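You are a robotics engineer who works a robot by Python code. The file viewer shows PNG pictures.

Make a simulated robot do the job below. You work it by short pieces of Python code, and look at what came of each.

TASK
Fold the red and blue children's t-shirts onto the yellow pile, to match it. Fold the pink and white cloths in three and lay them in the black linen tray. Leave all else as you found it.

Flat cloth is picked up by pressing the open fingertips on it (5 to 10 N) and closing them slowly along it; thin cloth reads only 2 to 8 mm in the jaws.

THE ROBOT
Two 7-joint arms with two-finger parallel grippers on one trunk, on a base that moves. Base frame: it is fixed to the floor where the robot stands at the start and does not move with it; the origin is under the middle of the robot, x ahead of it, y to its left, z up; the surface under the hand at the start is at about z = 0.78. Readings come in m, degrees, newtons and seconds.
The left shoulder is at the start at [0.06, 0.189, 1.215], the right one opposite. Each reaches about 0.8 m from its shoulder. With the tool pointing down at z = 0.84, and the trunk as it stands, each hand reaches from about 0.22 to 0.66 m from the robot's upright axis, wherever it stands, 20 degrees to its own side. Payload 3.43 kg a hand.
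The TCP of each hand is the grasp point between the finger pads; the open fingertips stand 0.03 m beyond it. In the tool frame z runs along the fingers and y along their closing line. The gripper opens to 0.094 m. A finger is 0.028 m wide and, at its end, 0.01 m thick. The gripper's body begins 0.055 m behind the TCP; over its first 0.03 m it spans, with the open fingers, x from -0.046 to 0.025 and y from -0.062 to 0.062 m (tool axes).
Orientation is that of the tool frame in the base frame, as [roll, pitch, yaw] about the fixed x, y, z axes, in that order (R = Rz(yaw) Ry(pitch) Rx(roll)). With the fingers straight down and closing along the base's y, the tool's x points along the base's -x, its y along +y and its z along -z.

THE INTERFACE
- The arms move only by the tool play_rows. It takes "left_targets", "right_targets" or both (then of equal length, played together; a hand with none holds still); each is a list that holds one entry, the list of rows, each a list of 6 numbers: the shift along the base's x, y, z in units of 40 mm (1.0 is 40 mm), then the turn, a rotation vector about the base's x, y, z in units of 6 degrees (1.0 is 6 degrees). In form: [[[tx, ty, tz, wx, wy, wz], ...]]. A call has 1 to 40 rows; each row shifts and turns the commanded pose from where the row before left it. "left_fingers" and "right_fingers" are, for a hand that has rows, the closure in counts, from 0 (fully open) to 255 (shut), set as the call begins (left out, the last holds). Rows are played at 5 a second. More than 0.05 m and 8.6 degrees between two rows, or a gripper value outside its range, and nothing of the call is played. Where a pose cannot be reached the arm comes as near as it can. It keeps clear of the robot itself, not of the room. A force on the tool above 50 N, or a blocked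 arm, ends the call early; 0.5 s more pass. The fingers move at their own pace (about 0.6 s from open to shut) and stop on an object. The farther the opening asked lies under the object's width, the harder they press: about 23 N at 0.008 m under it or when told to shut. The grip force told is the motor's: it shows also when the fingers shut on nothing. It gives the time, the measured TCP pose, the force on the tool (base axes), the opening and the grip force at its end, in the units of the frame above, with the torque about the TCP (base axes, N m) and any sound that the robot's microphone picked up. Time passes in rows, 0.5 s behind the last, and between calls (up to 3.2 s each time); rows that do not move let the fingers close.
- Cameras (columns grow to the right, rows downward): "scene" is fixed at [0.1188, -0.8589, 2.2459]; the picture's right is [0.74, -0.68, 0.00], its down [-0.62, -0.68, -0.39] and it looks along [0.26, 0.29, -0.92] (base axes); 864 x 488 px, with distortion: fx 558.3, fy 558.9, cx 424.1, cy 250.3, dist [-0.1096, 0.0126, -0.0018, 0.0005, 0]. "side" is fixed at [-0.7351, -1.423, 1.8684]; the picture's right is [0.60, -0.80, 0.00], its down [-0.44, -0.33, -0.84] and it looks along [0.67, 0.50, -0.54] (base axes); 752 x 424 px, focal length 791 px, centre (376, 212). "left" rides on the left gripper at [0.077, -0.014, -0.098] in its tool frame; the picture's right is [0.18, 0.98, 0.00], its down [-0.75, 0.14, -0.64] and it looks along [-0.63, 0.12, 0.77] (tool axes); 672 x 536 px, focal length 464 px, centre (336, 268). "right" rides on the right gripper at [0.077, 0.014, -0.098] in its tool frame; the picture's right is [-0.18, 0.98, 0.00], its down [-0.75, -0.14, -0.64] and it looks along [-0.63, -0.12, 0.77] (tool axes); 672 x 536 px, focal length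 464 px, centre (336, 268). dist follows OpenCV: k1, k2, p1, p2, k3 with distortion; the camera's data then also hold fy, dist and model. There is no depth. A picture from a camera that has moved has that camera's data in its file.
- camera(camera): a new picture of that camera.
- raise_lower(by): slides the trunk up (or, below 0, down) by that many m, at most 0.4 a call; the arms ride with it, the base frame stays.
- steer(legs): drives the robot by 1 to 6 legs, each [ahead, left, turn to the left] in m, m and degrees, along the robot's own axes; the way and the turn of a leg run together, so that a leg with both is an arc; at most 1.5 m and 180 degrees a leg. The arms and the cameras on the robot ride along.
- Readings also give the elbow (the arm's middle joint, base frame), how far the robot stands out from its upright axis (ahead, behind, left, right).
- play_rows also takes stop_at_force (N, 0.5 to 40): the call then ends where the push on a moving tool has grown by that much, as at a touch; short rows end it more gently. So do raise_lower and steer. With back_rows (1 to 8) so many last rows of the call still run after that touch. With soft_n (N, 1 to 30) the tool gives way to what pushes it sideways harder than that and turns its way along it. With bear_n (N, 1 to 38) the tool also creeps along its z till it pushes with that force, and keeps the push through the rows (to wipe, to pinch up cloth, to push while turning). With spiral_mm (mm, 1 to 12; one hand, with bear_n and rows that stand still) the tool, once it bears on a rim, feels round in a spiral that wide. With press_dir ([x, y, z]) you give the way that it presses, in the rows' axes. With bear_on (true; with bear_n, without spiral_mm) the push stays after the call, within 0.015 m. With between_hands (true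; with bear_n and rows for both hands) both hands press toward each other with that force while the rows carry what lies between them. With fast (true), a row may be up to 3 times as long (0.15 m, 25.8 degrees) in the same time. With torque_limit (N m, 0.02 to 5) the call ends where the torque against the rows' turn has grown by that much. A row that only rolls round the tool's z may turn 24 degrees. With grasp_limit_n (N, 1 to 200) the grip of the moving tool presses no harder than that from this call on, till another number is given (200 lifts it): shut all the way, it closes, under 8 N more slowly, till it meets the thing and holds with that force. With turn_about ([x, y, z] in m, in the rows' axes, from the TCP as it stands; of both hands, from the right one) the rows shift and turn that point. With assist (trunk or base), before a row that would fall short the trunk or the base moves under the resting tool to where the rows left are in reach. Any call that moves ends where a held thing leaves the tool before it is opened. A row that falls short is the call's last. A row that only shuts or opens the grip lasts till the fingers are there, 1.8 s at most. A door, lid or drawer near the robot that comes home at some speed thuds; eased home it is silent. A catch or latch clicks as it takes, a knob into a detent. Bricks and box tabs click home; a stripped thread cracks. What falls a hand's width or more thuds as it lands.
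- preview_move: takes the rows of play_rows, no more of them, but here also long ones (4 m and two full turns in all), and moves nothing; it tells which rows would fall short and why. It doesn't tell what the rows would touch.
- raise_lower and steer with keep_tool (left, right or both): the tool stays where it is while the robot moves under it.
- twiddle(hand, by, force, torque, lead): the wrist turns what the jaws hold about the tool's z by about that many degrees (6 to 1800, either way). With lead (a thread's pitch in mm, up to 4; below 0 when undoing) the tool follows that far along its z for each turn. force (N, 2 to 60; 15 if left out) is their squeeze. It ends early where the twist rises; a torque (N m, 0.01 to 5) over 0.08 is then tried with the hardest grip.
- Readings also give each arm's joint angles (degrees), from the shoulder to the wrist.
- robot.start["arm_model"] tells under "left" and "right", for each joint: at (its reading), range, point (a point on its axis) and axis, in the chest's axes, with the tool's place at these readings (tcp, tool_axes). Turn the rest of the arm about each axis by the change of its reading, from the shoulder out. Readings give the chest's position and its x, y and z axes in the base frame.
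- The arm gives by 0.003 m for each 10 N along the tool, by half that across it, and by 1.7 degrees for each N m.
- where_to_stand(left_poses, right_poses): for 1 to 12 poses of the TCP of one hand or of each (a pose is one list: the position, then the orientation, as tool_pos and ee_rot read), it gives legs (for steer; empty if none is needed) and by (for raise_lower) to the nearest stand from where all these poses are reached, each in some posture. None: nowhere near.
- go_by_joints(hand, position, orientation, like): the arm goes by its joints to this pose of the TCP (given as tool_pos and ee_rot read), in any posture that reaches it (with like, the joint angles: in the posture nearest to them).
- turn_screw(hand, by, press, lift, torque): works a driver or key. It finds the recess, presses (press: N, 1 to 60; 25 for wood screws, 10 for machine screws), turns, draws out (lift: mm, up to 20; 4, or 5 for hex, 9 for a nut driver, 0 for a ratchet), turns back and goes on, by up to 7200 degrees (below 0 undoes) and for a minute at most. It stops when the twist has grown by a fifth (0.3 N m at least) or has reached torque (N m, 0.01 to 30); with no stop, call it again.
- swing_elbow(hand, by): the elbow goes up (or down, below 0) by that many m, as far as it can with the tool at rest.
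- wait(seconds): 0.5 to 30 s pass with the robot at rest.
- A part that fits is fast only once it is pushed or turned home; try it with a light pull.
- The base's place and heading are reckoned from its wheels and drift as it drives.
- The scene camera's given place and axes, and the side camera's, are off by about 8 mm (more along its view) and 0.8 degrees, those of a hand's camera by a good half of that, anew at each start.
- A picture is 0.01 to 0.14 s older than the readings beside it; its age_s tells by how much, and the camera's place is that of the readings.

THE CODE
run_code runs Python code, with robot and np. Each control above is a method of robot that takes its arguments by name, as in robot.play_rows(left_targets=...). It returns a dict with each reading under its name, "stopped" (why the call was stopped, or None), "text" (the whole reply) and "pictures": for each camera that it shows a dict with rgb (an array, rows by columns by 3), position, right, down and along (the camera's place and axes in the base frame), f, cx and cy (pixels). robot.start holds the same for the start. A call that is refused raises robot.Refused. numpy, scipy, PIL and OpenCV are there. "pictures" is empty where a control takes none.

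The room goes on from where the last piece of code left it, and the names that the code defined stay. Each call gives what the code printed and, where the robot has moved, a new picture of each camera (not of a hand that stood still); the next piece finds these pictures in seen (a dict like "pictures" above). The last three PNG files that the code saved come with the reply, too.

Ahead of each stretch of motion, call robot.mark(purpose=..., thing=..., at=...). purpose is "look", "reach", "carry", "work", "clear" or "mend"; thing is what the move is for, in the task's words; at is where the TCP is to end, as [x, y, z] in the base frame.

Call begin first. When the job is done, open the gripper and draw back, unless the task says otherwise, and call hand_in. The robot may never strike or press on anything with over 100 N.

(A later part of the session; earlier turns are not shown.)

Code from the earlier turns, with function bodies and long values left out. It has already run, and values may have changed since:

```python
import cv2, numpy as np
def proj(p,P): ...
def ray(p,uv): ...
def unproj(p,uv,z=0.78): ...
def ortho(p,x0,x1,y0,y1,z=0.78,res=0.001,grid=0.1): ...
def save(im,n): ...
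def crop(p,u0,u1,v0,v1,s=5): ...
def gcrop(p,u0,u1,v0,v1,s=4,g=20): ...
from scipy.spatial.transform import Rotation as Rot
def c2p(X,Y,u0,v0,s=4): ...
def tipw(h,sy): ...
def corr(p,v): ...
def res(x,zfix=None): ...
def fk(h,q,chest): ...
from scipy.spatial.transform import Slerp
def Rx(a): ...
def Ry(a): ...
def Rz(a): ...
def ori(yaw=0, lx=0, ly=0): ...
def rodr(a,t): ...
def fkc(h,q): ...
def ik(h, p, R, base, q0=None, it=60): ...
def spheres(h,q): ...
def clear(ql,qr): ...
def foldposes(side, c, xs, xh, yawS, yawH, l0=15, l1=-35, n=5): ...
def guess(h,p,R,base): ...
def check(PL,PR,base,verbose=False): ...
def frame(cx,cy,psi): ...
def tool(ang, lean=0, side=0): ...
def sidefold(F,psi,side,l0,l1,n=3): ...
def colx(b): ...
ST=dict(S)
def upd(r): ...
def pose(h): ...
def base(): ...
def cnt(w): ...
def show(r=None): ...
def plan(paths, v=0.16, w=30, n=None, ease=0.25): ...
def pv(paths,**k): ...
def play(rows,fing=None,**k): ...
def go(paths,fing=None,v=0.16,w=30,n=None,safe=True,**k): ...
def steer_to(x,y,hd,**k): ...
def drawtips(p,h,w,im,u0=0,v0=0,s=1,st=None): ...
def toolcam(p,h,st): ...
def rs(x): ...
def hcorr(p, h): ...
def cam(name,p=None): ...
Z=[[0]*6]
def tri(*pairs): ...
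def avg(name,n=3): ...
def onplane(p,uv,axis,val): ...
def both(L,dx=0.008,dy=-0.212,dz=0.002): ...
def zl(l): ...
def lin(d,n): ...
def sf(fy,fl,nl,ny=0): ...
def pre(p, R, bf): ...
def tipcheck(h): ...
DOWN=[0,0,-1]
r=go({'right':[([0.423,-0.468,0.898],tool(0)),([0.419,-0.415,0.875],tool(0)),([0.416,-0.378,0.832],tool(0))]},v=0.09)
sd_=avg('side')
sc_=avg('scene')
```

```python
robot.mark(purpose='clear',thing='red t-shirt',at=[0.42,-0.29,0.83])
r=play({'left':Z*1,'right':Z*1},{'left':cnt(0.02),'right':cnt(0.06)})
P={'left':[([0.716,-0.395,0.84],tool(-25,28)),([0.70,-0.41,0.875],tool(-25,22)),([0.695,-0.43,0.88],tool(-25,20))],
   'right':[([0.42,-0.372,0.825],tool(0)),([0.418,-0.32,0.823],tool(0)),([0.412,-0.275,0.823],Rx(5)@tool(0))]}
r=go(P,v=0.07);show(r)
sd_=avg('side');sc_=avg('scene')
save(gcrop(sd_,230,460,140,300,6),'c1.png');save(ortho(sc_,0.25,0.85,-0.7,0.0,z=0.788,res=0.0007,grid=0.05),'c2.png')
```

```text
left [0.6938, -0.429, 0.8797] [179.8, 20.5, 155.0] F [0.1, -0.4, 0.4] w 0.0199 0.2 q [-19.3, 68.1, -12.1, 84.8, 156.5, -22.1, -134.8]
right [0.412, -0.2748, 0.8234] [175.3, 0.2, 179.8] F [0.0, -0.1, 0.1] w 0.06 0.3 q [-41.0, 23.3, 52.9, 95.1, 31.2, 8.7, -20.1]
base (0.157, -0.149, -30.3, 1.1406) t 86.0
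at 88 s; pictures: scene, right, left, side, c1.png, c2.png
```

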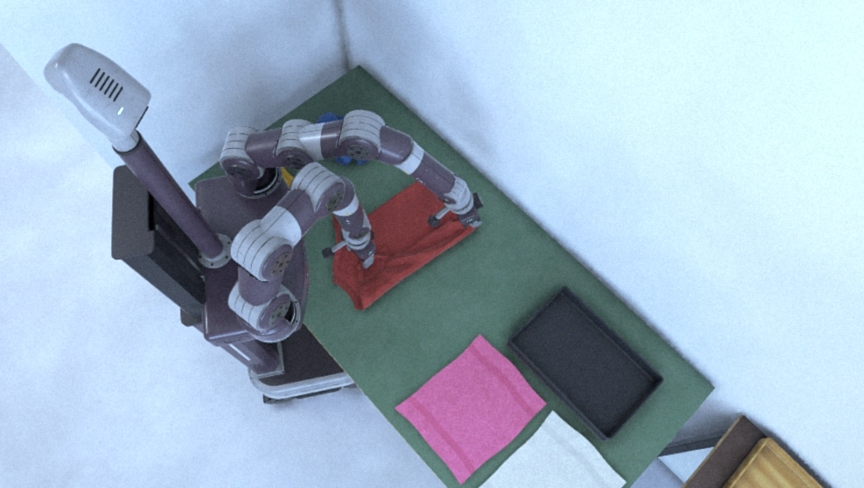

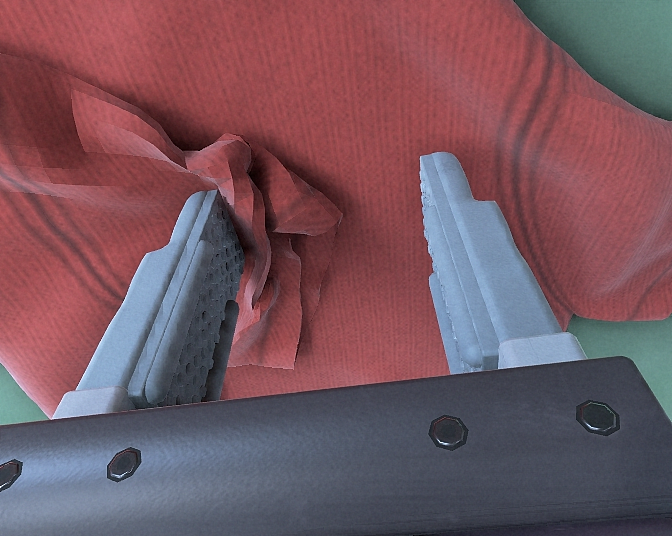

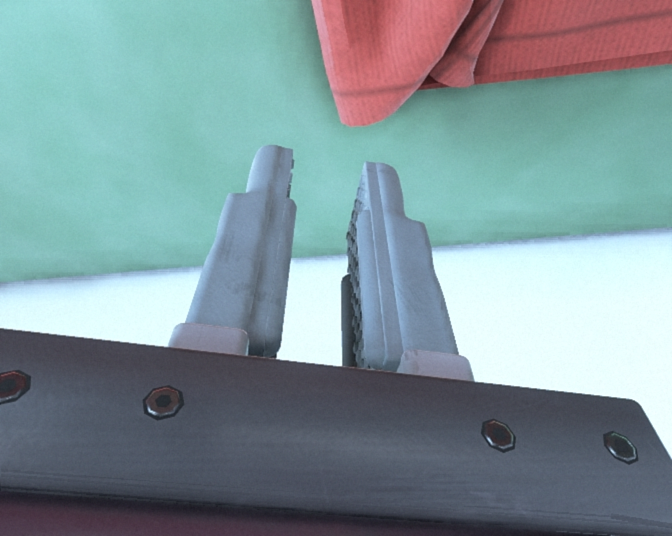

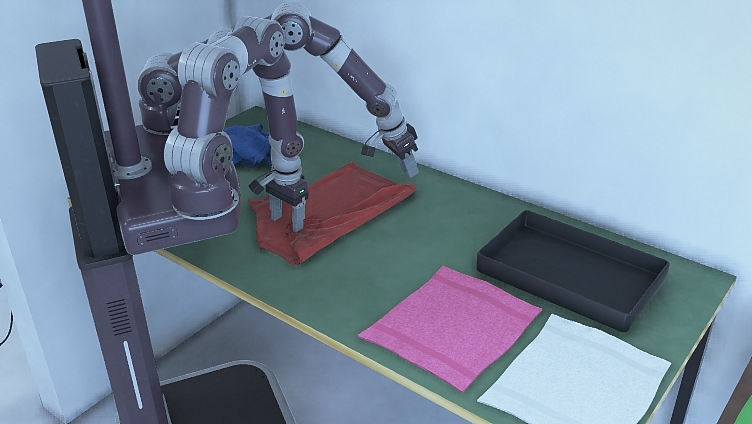

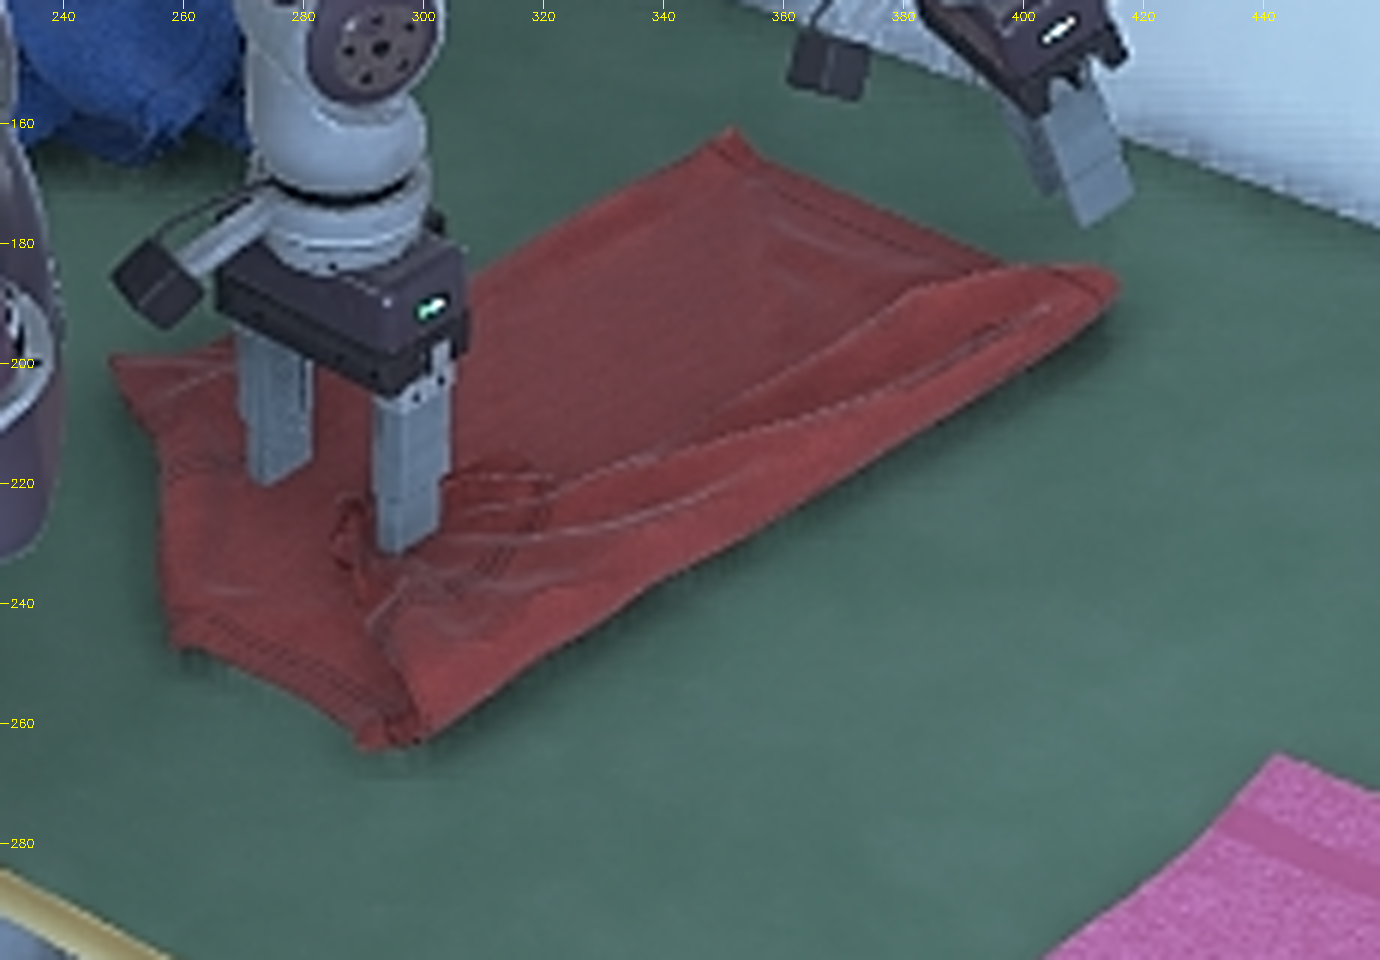

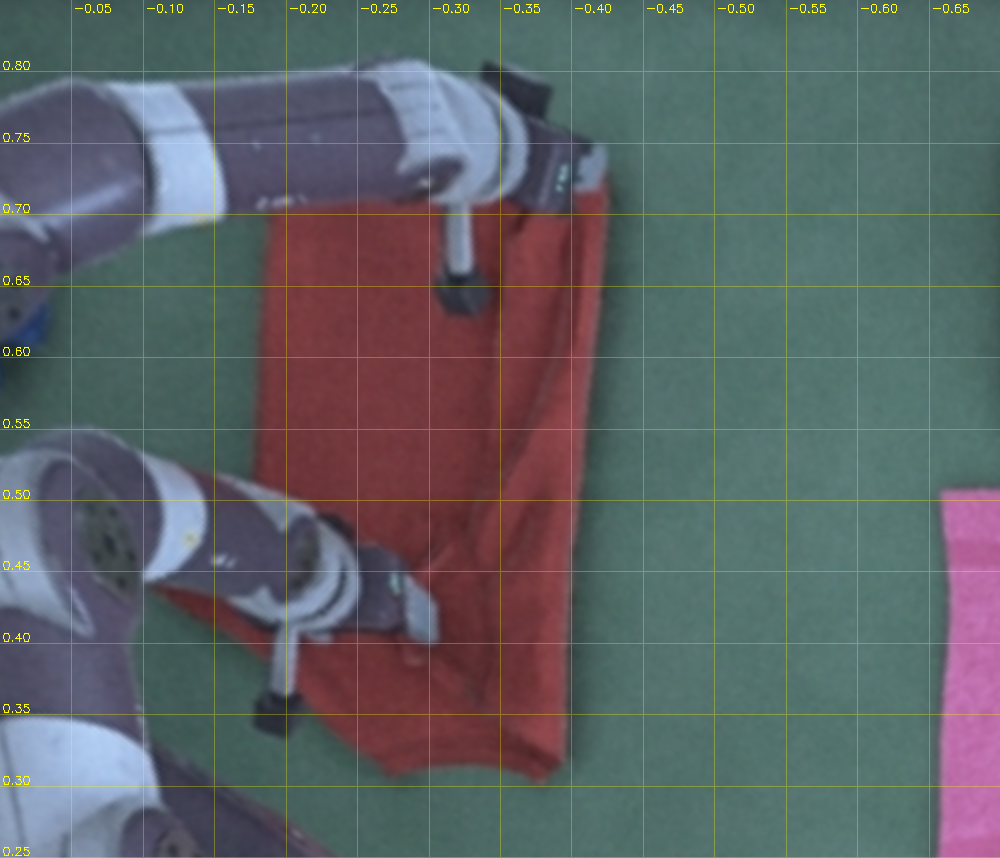

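```python
r=go({'right':[([0.412,-0.285,0.86],Rx(5)@tool(0)),([0.40,-0.33,0.93],tool(0))]},v=0.1);show(r)
sd_=avg('side');sc_=avg('scene')
save(gcrop(sd_,230,460,140,300,6),'c1.png');save(ortho(sd_,0.25,0.85,-0.7,0.0,z=0.788,res=0.0007,grid=0.05),'c2.png')
```

```text
left [0.6938, -0.429, 0.8797] [179.8, 20.6, 155.0] F [0.1, -0.1, 0.4] w 0.0199 0.0 q [-19.2, 68.0, -12.1, 84.8, 156.5, -22.1, -134.8]
right [0.4, -0.3305, 0.9297] [179.7, -0.1, -180.0] F [-0.1, 0.6, 0.0] w 0.0598 0.1 q [-33.5, 11.0, 35.0, 116.2, 0.8, 17.8, 2.4]
base (0.157, -0.149, -30.3, 1.1406) t 90.0
at 90 s; pictures: scene, right, side, c1.png, c2.png
```

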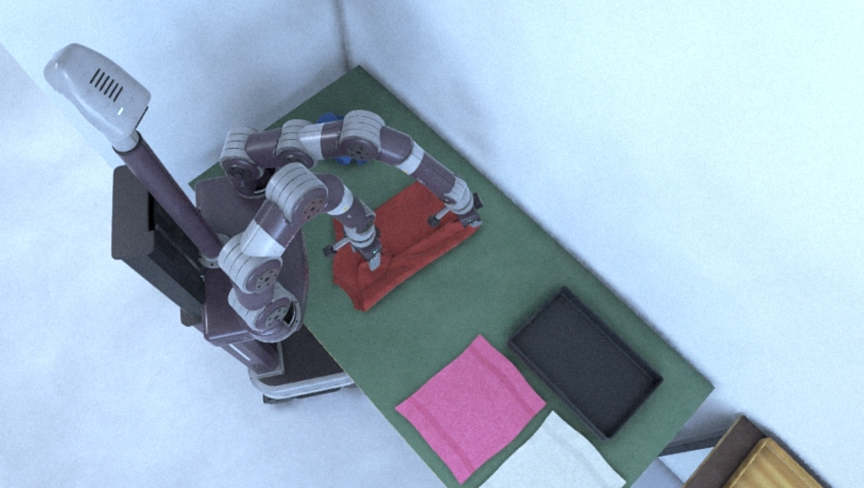

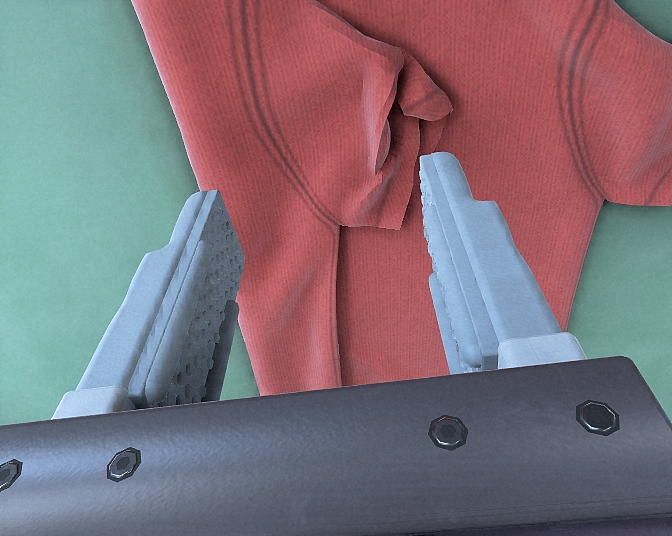

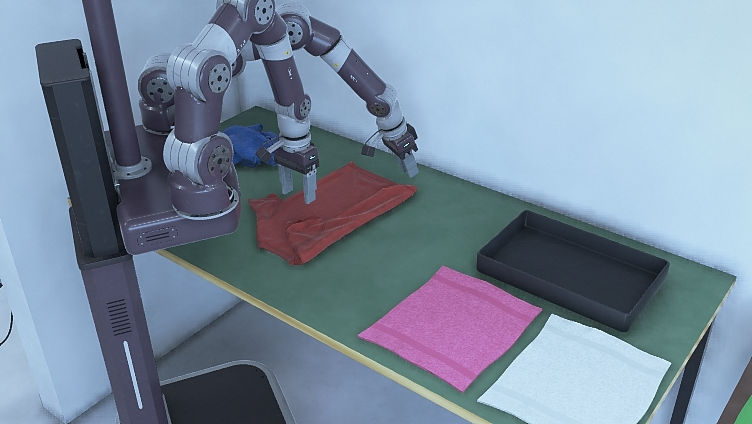

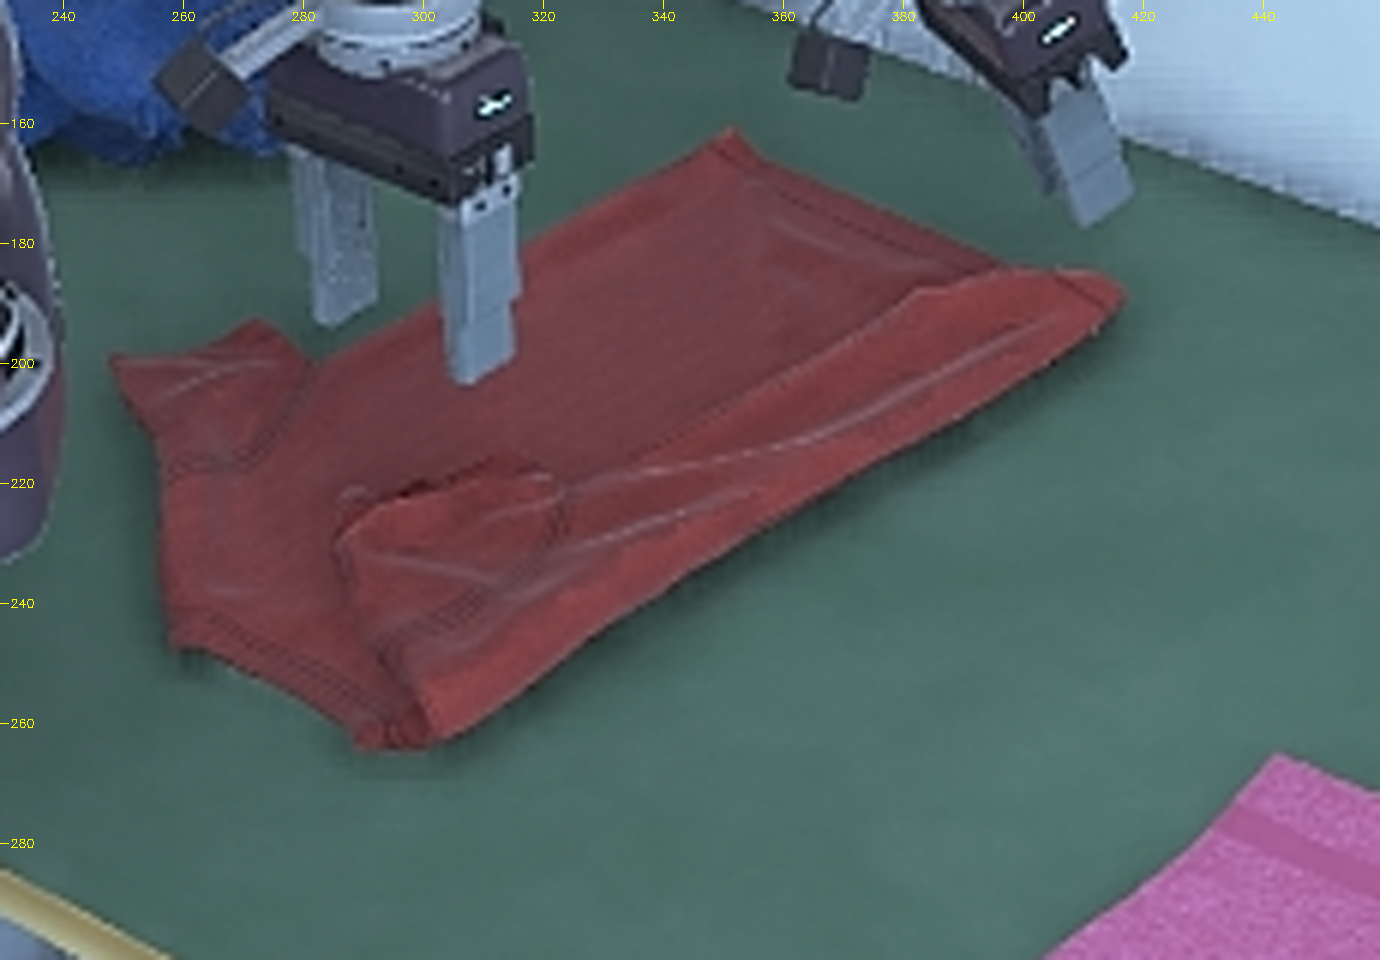

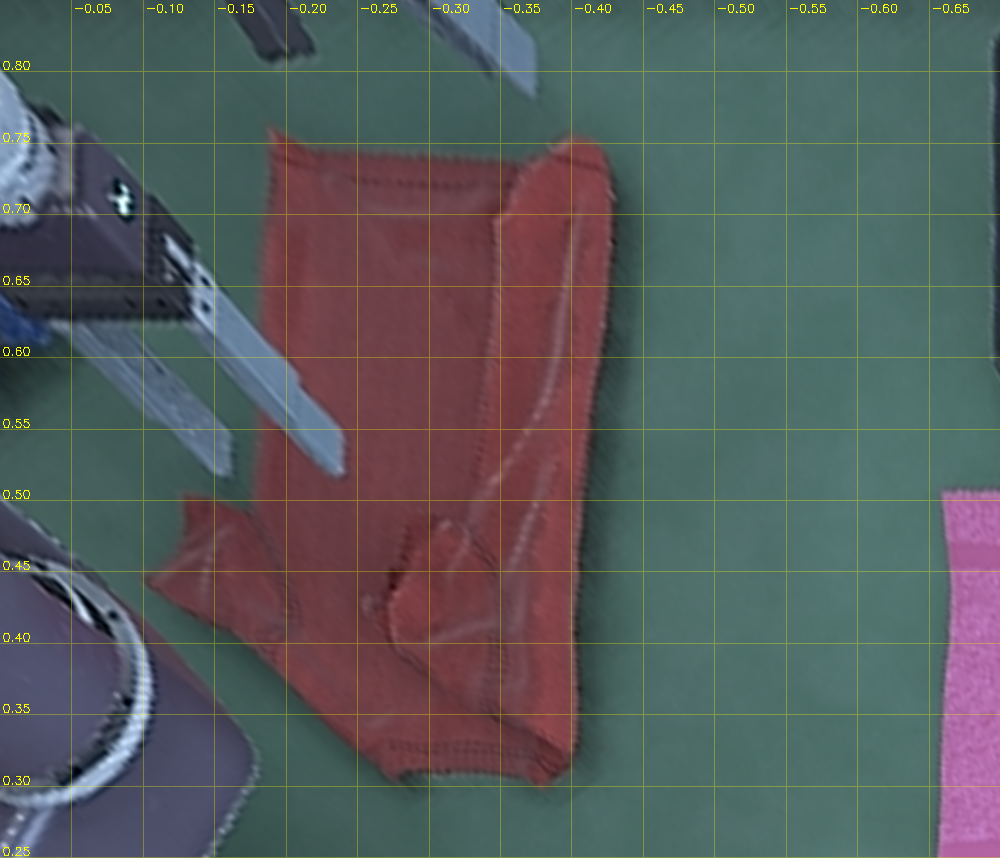

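```python
bf=(0.155,-0.55,29,base()[3])
pl=pre([0.44,-0.135,0.89],tool(-3),bf);pr=pre([0.705,-0.222,0.875],tool(22,28),bf)
print(pl[0],pr[0])
robot.mark(purpose='reach',thing='red t-shirt',at=[0.716,-0.222,0.815])
P={'left':[([0.69,-0.33,0.91],pose('left')[1]),pl],'right':[([0.52,-0.46,0.92],tool(-15,10)),pr]}
P['left'][0]=(P['left'][0][0],Slerp([0,1],Rot.from_matrix([pose('left')[1],pl[1]]))(0.5).as_matrix())
pv(P,v=0.18)
```

```text
[ 0.65934342 -0.18218259  0.89      ] [ 0.71983015 -0.45446067  0.875     ]
preview 13 left hand would fall short: row 3, 4, 5, 6, 7, 8, 9, 10, 11 (row 3: joint 5 at its end (1 is at the shoulder); short by 0.014 m and 3.0 degrees; another posture of the arm reaches the last pose; with assist the robot looks for a place from which the rows are in reach)
at 90 s; pictures: scene, side
```

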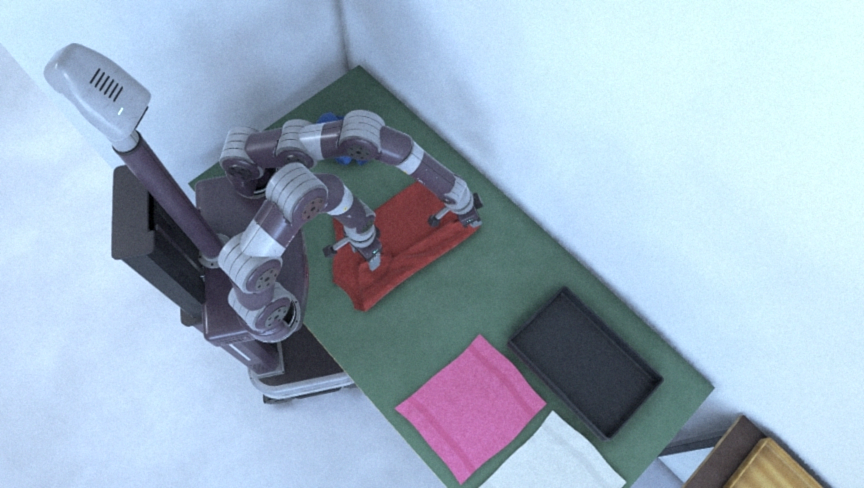

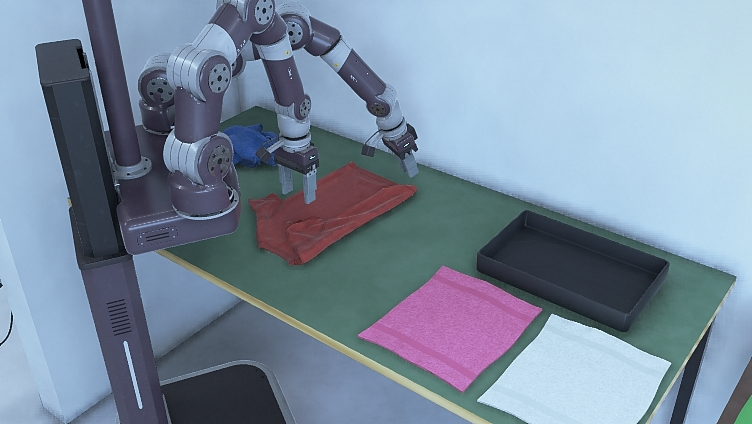

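```python
def eul(R): return Rot.from_matrix(R).as_euler('xyz',degrees=True).tolist()
b=base();q1,e=ik('left',pl[0],pl[1],b,guess('left',pl[0],pl[1],b));print(np.round(q1),e)
q0=np.array(ST['left_joint angles'])
for s in np.linspace(0,1,9):
    t,R,_,_=fkc('left',q0+(q1-q0)*s);tw=Rz(b[2])@t+[b[0],b[1],b[3]];Rw=Rz(b[2])@R
    print(np.round(tw,3),np.round(tw+Rw@[0,0,.03],3),np.round(tw+Rw@[.09,0,-.1],3),np.round(clear(q0+(q1-q0)*s,ST['right_joint angles']),3))
```

```text
[  5.  33.  27.  93.  -0.  26. -37.] 6.051945198639406e-05
[ 0.692 -0.422  0.882] [ 0.701 -0.427  0.854] [ 0.583 -0.372  0.944] [0.054 0.054]
[ 0.727 -0.405  0.897] [ 0.74 -0.41  0.87] [ 0.614 -0.348  0.943] [0.069 0.054]
[ 0.747 -0.392  0.909] [ 0.762 -0.399  0.884] [ 0.637 -0.324  0.945] [0.084 0.054]
[ 0.753 -0.379  0.915] [ 0.767 -0.389  0.891] [ 0.65  -0.299  0.948] [0.099 0.054]
[ 0.745 -0.362  0.915] [ 0.757 -0.372  0.89 ] [ 0.652 -0.271  0.951] [0.113 0.054]
[ 0.727 -0.335  0.909] [ 0.737 -0.345  0.883] [ 0.648 -0.237  0.956] [0.126 0.054]
[ 0.704 -0.296  0.9  ] [ 0.71  -0.304  0.872] [ 0.638 -0.196  0.963] [0.137 0.054]
[ 0.68  -0.244  0.893] [ 0.682 -0.249  0.863] [ 0.627 -0.15   0.974] [0.147 0.054]
[ 0.659 -0.182  0.89 ] [ 0.659 -0.182  0.86 ] [ 0.617 -0.102  0.99 ] [0.156 0.054]
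at 90 s; pictures: none, as the robot has not moved
```

```python
r=upd(robot.go_by_joints(hand='left',position=pl[0].tolist(),orientation=eul(pl[1]),like=q1.tolist()));show(r)
r=go({'left':[(pose('left')[0],pl[1])],'right':[pr]},{'left':cnt(0.033),'right':cnt(0.032)},v=0.2);show(r)
r=steer_to(*bf[:3]);show(r)
L=cam('left');Rr=cam('right');sd_=avg('side');sc_=avg('scene')
save(np.hstack([ortho(L,0.34,0.62,-0.36,-0.04,z=0.787,res=0.0005,grid=0.02),ortho(Rr,0.55,0.83,-0.40,-0.12,z=0.787,res=0.0005,grid=0.02)]),'c1.png')
```

```text
left [0.6595, -0.1822, 0.8902] [-179.9, 0.2, 117.8] F [-0.1, -0.1, 0.2] w 0.0199 0.0 q [5.8, 50.3, -7.4, 115.5, 0.4, 21.4, -38.0]
right [0.4006, -0.3299, 0.9296] [179.7, -0.1, -180.0] F [0.1, 0.7, 0.0] w 0.0598 0.1 q [-33.5, 11.0, 35.0, 116.1, 0.8, 17.9, 2.4]
base (0.157, -0.149, -30.3, 1.1405) t 93.7
left [0.6591, -0.1821, 0.8903] [-179.9, 0.2, 117.8] F [0.0, -0.3, 0.1] w 0.0329 0.0 q [5.8, 50.1, -7.3, 115.7, 0.5, 21.3, -38.1]
right [0.72, -0.4539, 0.8745] [-179.7, 27.8, 143.0] F [-0.4, 0.6, -0.3] w 0.0319 0.1 q [-25.1, 60.6, 22.1, 47.2, -30.5, 29.4, 55.8]
base (0.157, -0.149, -30.3, 1.1408) t 96.4
left [0.4474, -0.152, 0.8909] [179.7, -0.1, 175.4] F [0.2, -0.1, 0.3] w 0.0329 0.1 q [5.5, 50.1, -7.3, 115.7, -0.7, 21.2, -36.7]
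right [0.7088, -0.2458, 0.8747] [-179.9, 27.9, -159.4] F [-0.8, 0.0, -0.3] w 0.0319 0.0 q [-25.1, 60.5, 22.3, 47.2, -30.7, 29.3, 56.0]
base (0.1537, -0.5584, 26.9, 1.1406) t 99.2
at 99 s; pictures: scene, right, left, side, c1.png
```

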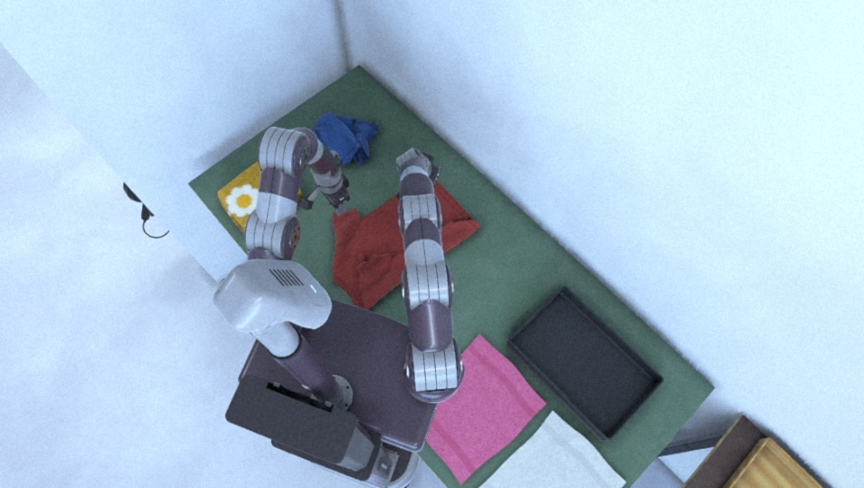

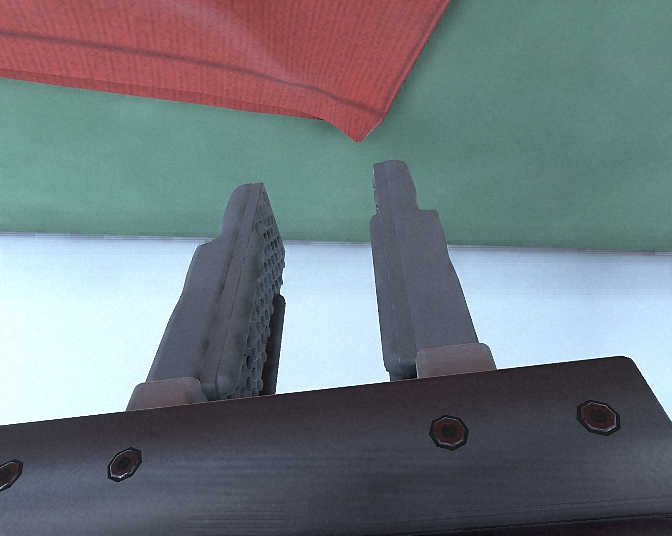

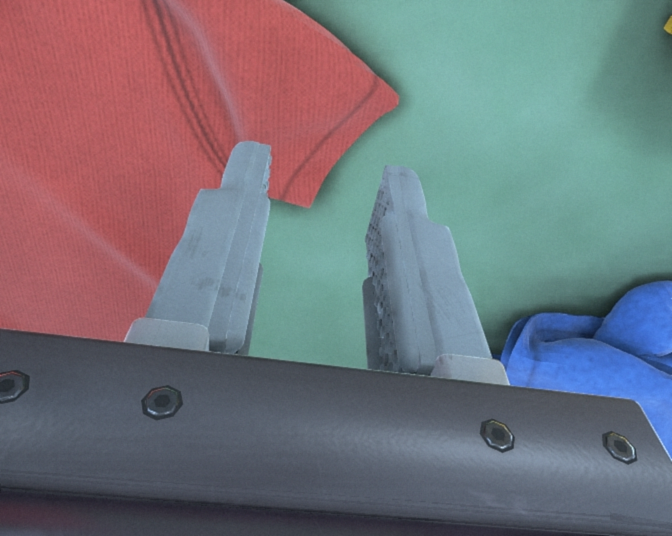

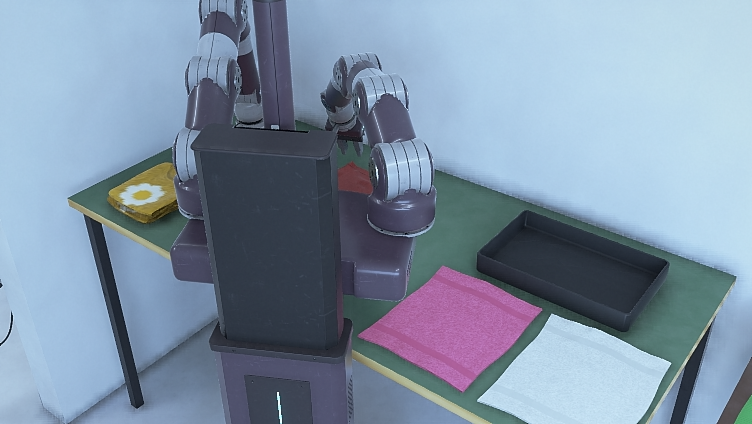

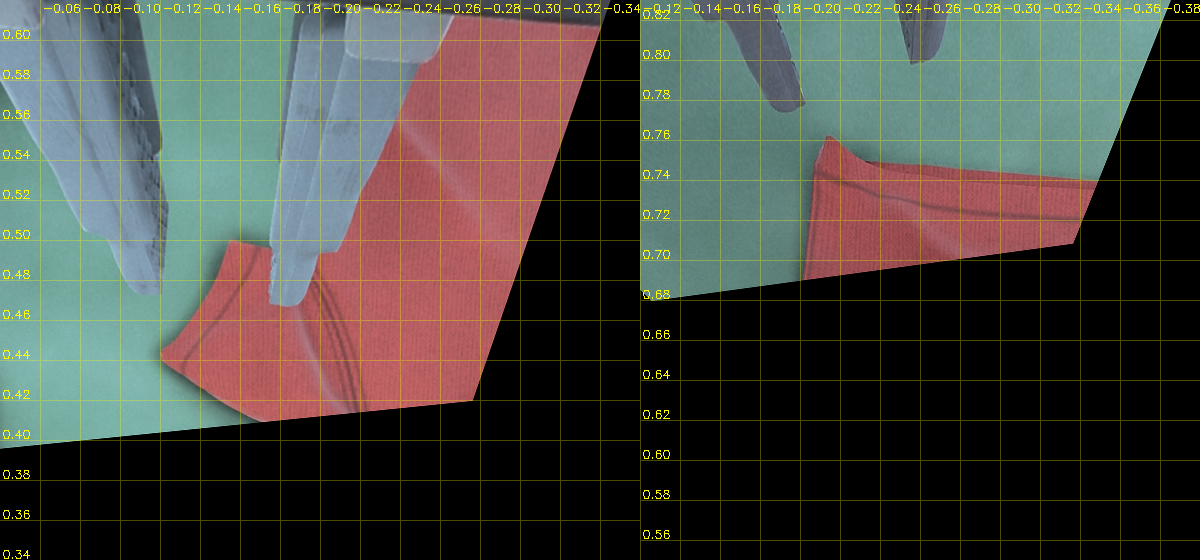

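```python
P={'right':[([0.722,-0.217,0.84],tool(22,28)),([0.722,-0.217,0.819],tool(22,28))],'left':[([0.442,-0.1455,0.84],tool(-3)),([0.442,-0.1455,0.816],tool(-3))]}
r=go(P,v=0.1);show(r)
r=play({'left':Z*7,'right':Z*7},bear_n=7,press_dir=DOWN);show(r)
```

```text
left [0.4411, -0.1441, 0.8155] [179.7, 0.0, 176.8] F [0.4, -0.2, 0.6] w 0.0329 0.1 q [6.8, 60.2, -3.3, 110.0, -1.0, 12.8, -36.2]
right [0.7219, -0.2155, 0.8185] [-179.8, 28.1, -157.8] F [-0.6, 0.1, 0.4] w 0.0319 0.2 q [-25.6, 81.8, 10.5, 31.3, -25.6, 34.3, 49.2]
base (0.1527, -0.5557, 27.2, 1.1407) t 100.9
left [0.4412, -0.1446, 0.8124] [-180.0, 0.1, 176.8] F [-0.1, 0.5, 6.1] w 0.0329 0.1 q [6.9, 60.9, -3.3, 109.2, 0.1, 13.0, -37.4]
right [0.7216, -0.2156, 0.8177] [-179.6, 28.4, -157.7] F [-0.1, -0.6, 7.5] w 0.0321 1.2 q [-25.7, 82.5, 10.2, 30.7, -25.9, 34.5, 49.3]
base (0.1527, -0.5557, 27.2, 1.1406) t 102.4
at 102 s; pictures: scene, right, left, side
```

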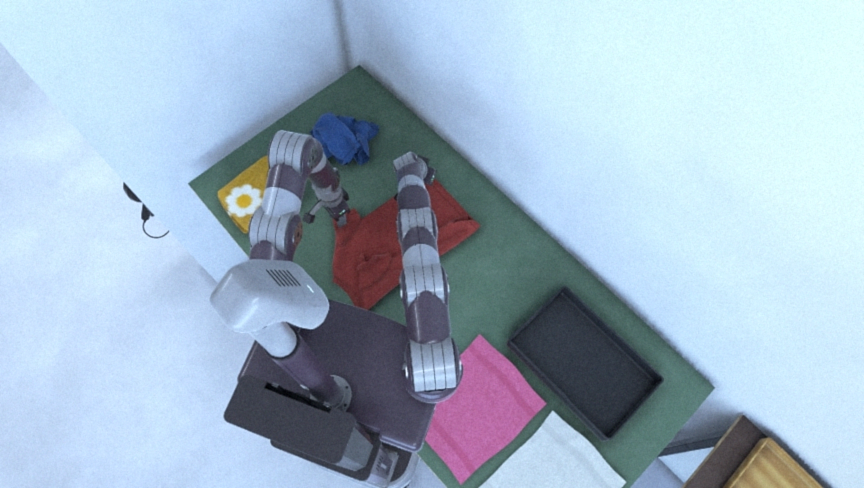

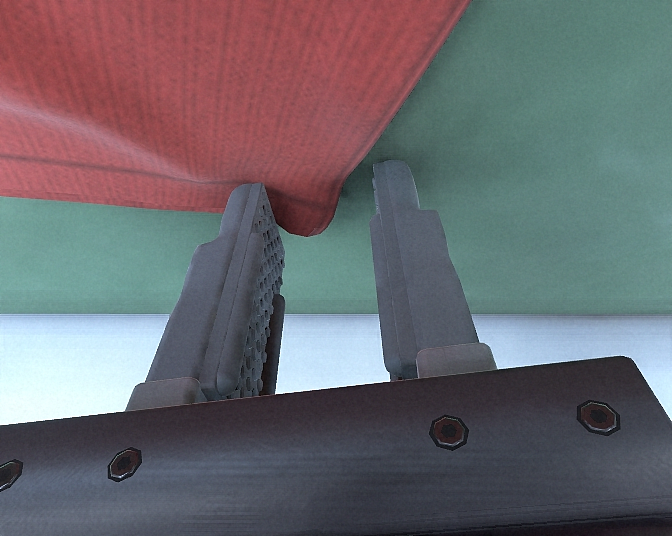

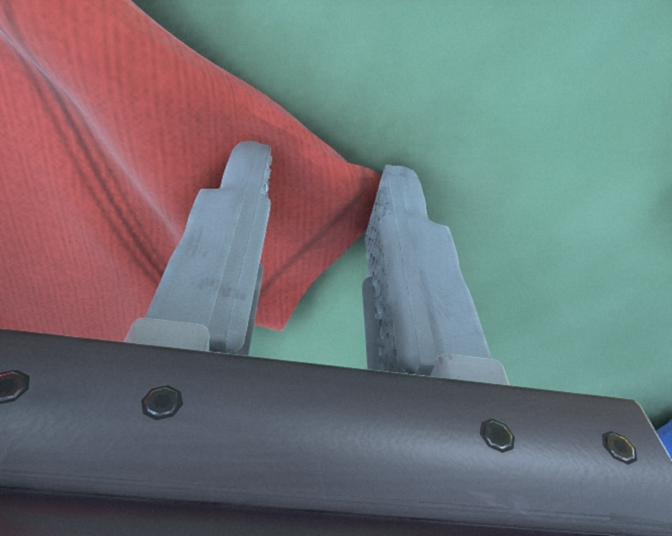

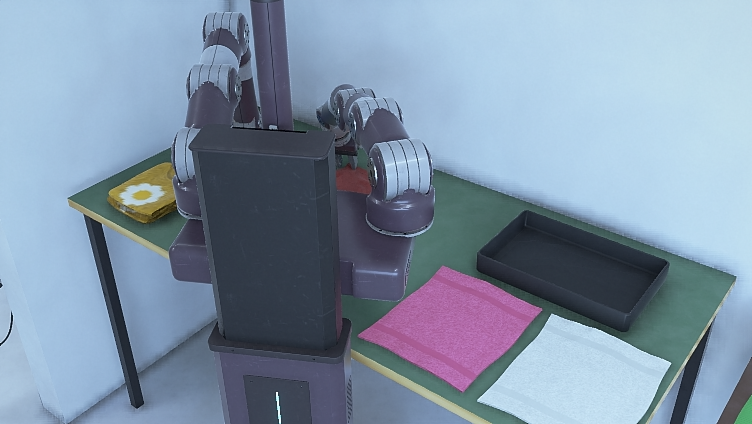

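```python
robot.mark(purpose='work',thing='red t-shirt',at=[0.432,-0.336,0.835])
r=play({'right':lin([0.005,-0.012,0],2)+Z*4,'left':lin([0,-0.013,0],2)+Z*4},{'left':255,'right':255},bear_n=7,press_dir=DOWN,grasp_limit_n=25);show(r)
P={'right':[([0.725,-0.236,0.838],tool(22,28)),([0.723,-0.268,0.857],tool(22,28))],
   'left':[([0.44,-0.178,0.868],tool(-3)),([0.436,-0.25,0.90],tool(-3))]}
r=go(P,{'left':255,'right':255},v=0.1,grasp_limit_n=200);show(r)
```

```text
left [0.4419, -0.1565, 0.8121] [180.0, 0.2, 177.0] F [-0.2, -0.1, 6.6] w 0.0053 3.4 q [5.4, 60.3, -2.7, 110.5, 0.4, 11.7, -36.0]
right [0.7264, -0.2262, 0.8179] [179.9, 28.2, -158.3] F [-2.0, 1.7, 6.4] w 0.0034 23.0 q [-24.5, 79.6, 12.7, 33.3, -26.0, 32.1, 49.4]
base (0.1527, -0.5557, 27.2, 1.1406) t 103.8
left [0.4358, -0.2506, 0.8979] [179.9, 0.0, 177.0] F [0.4, -0.1, 0.0] w 0.0051 3.7 q [-7.9, 41.7, -1.6, 126.1, -0.5, 13.6, -21.8]
right [0.7233, -0.2702, 0.8538] [-179.8, 27.8, -157.6] F [-0.8, -0.1, -0.4] w 0.0034 23.3 q [-21.8, 60.0, 25.2, 48.5, -31.3, 24.1, 52.9]
base (0.1527, -0.5557, 27.2, 1.1407) t 106.2
at 106 s; pictures: scene, right, left, side
```

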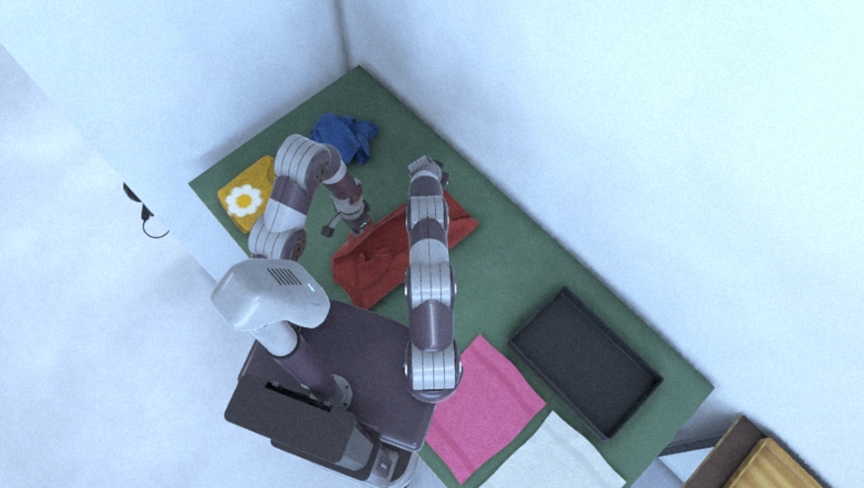

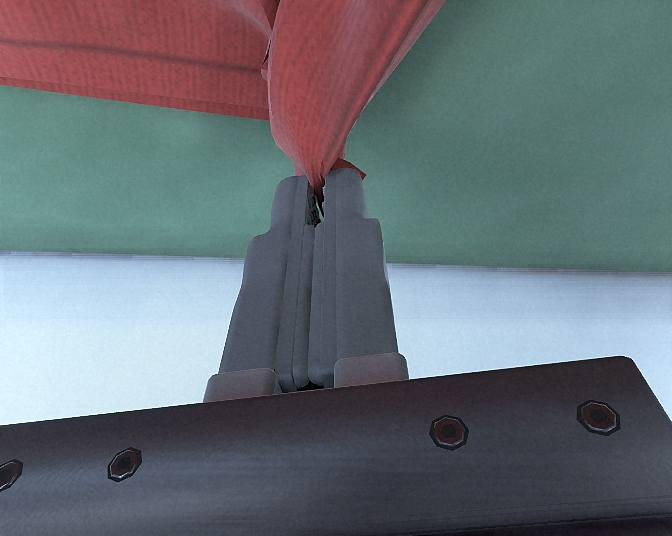

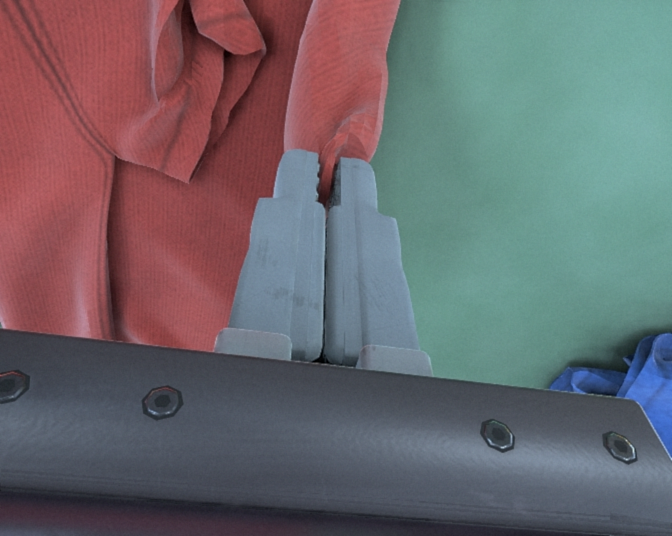

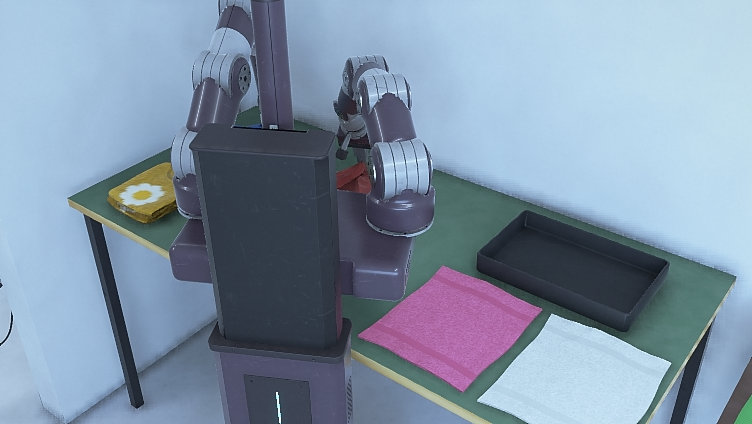

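```python
P={'right':[([0.721,-0.298,0.85],Rx(8)@tool(22,28)),([0.72,-0.32,0.83],Rx(16)@tool(22,28))],
   'left':[([0.433,-0.305,0.88],tool(-3)),([0.431,-0.337,0.842],tool(-3))]}
r=go(P,v=0.09);show(r)
sc_=avg('scene');L=cam('left');Rr=cam('right')
save(ortho(sc_,0.25,0.85,-0.6,-0.1,z=0.79,res=0.0007,grid=0.05),'c2.png')
```

```text
left [0.4308, -0.3367, 0.8416] [-179.7, -0.2, 177.0] F [0.1, -0.2, 0.1] w 0.0051 3.4 q [-22.4, 48.0, 4.4, 125.3, 6.7, 2.4, -14.5]
right [0.7204, -0.3199, 0.8296] [162.5, 32.6, -167.1] F [-0.9, 0.0, -0.2] w 0.0034 23.1 q [-13.9, 44.3, 54.3, 46.2, -40.5, -1.9, 63.9]
base (0.1527, -0.5557, 27.2, 1.1406) t 108.9
at 109 s; pictures: scene, right, left, side, c2.png
```

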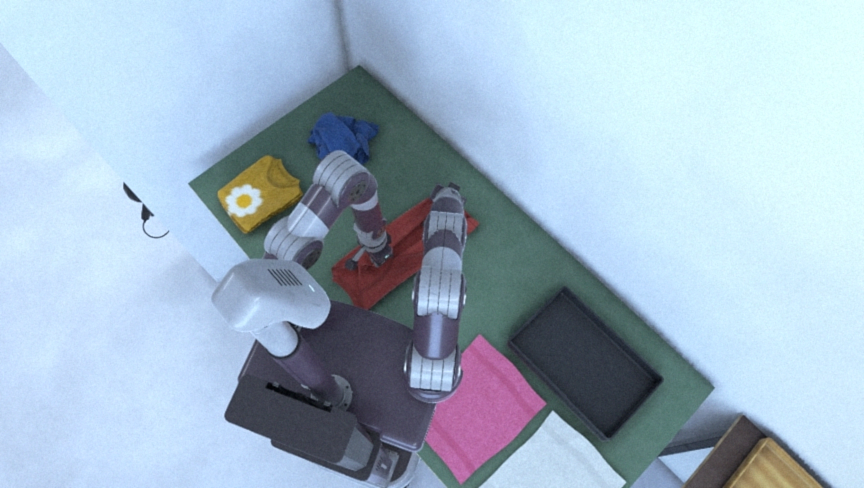

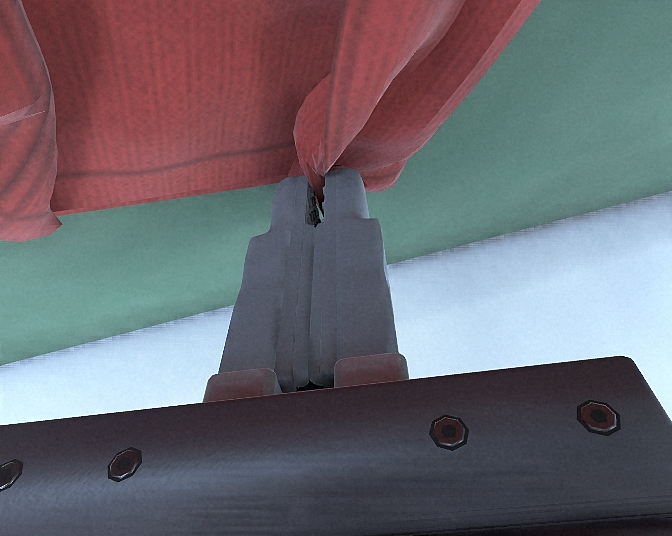

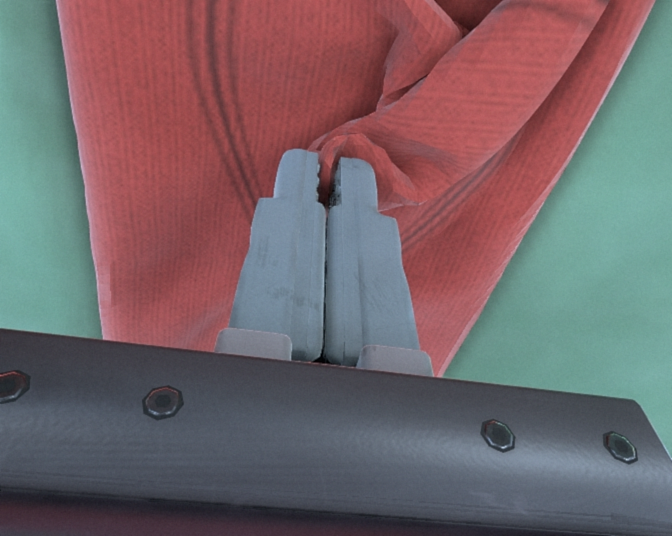

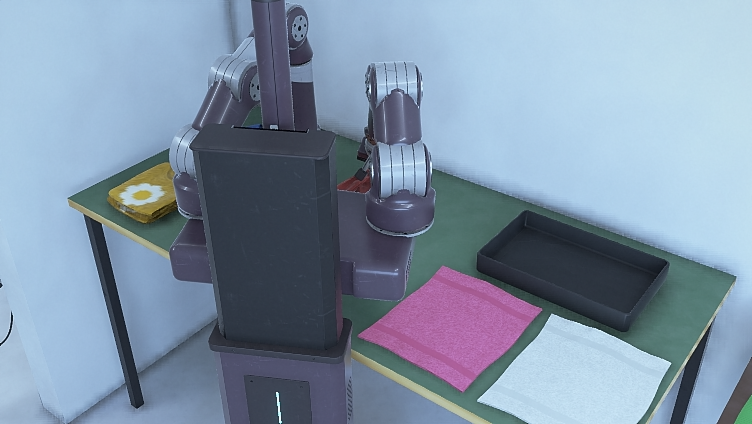

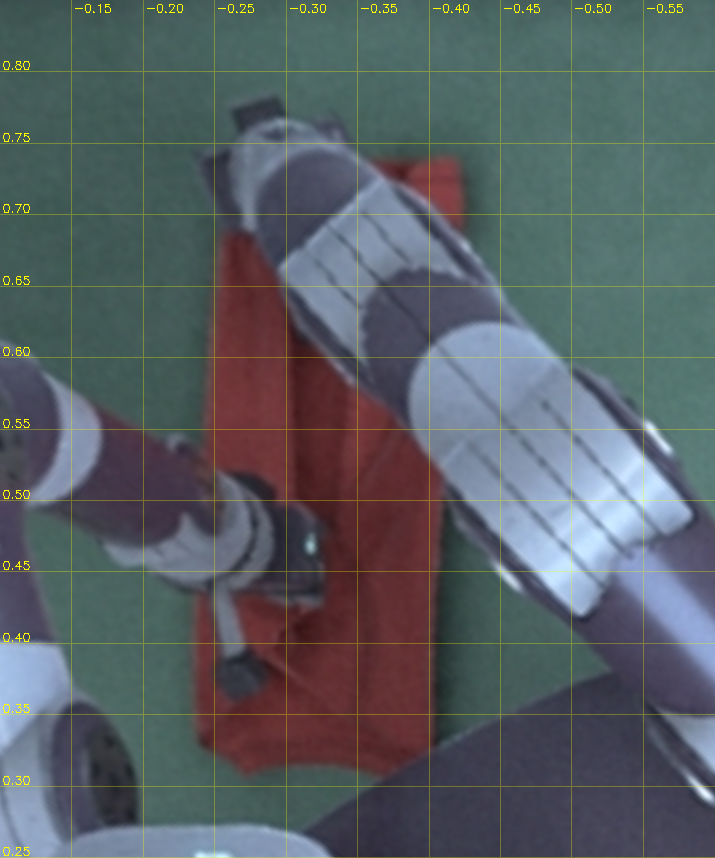

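```python
robot.mark(purpose='clear',thing='red t-shirt',at=[0.43,-0.36,0.90])
r=play({'left':Z*1,'right':Z*1},{'left':cnt(0.04),'right':cnt(0.032)})
P={'right':[([0.718,-0.352,0.833],Rx(14)@tool(22,28)),([0.716,-0.368,0.845],Rx(10)@tool(22,28)),([0.69,-0.37,0.90],tool(22,25))],
   'left':[([0.43,-0.362,0.845],tool(-3)),([0.43,-0.375,0.857],tool(-3)),([0.41,-0.33,0.93],tool(-3))]}
r=go(P,v=0.08);show(r)
sc_=avg('scene');L=cam('left');Rr=cam('right')
save(ortho(sc_,0.15,0.85,-0.6,0.3,z=0.79,res=0.0007,grid=0.05),'c2.png')
```

```text
left [0.4109, -0.3298, 0.9305] [180.0, -0.2, 177.0] F [0.0, -0.2, 0.2] w 0.04 0.0 q [-21.0, 31.3, 1.4, 134.4, -0.5, 13.0, -8.8]
right [0.6901, -0.3696, 0.9005] [180.0, 25.0, -157.9] F [-0.6, 0.2, -0.3] w 0.0325 0.0 q [-15.9, 32.9, 39.8, 72.2, -37.9, 14.3, 56.2]
base (0.1527, -0.5557, 27.2, 1.1414) t 112.8
at 113 s; pictures: scene, right, left, side, c2.png
```

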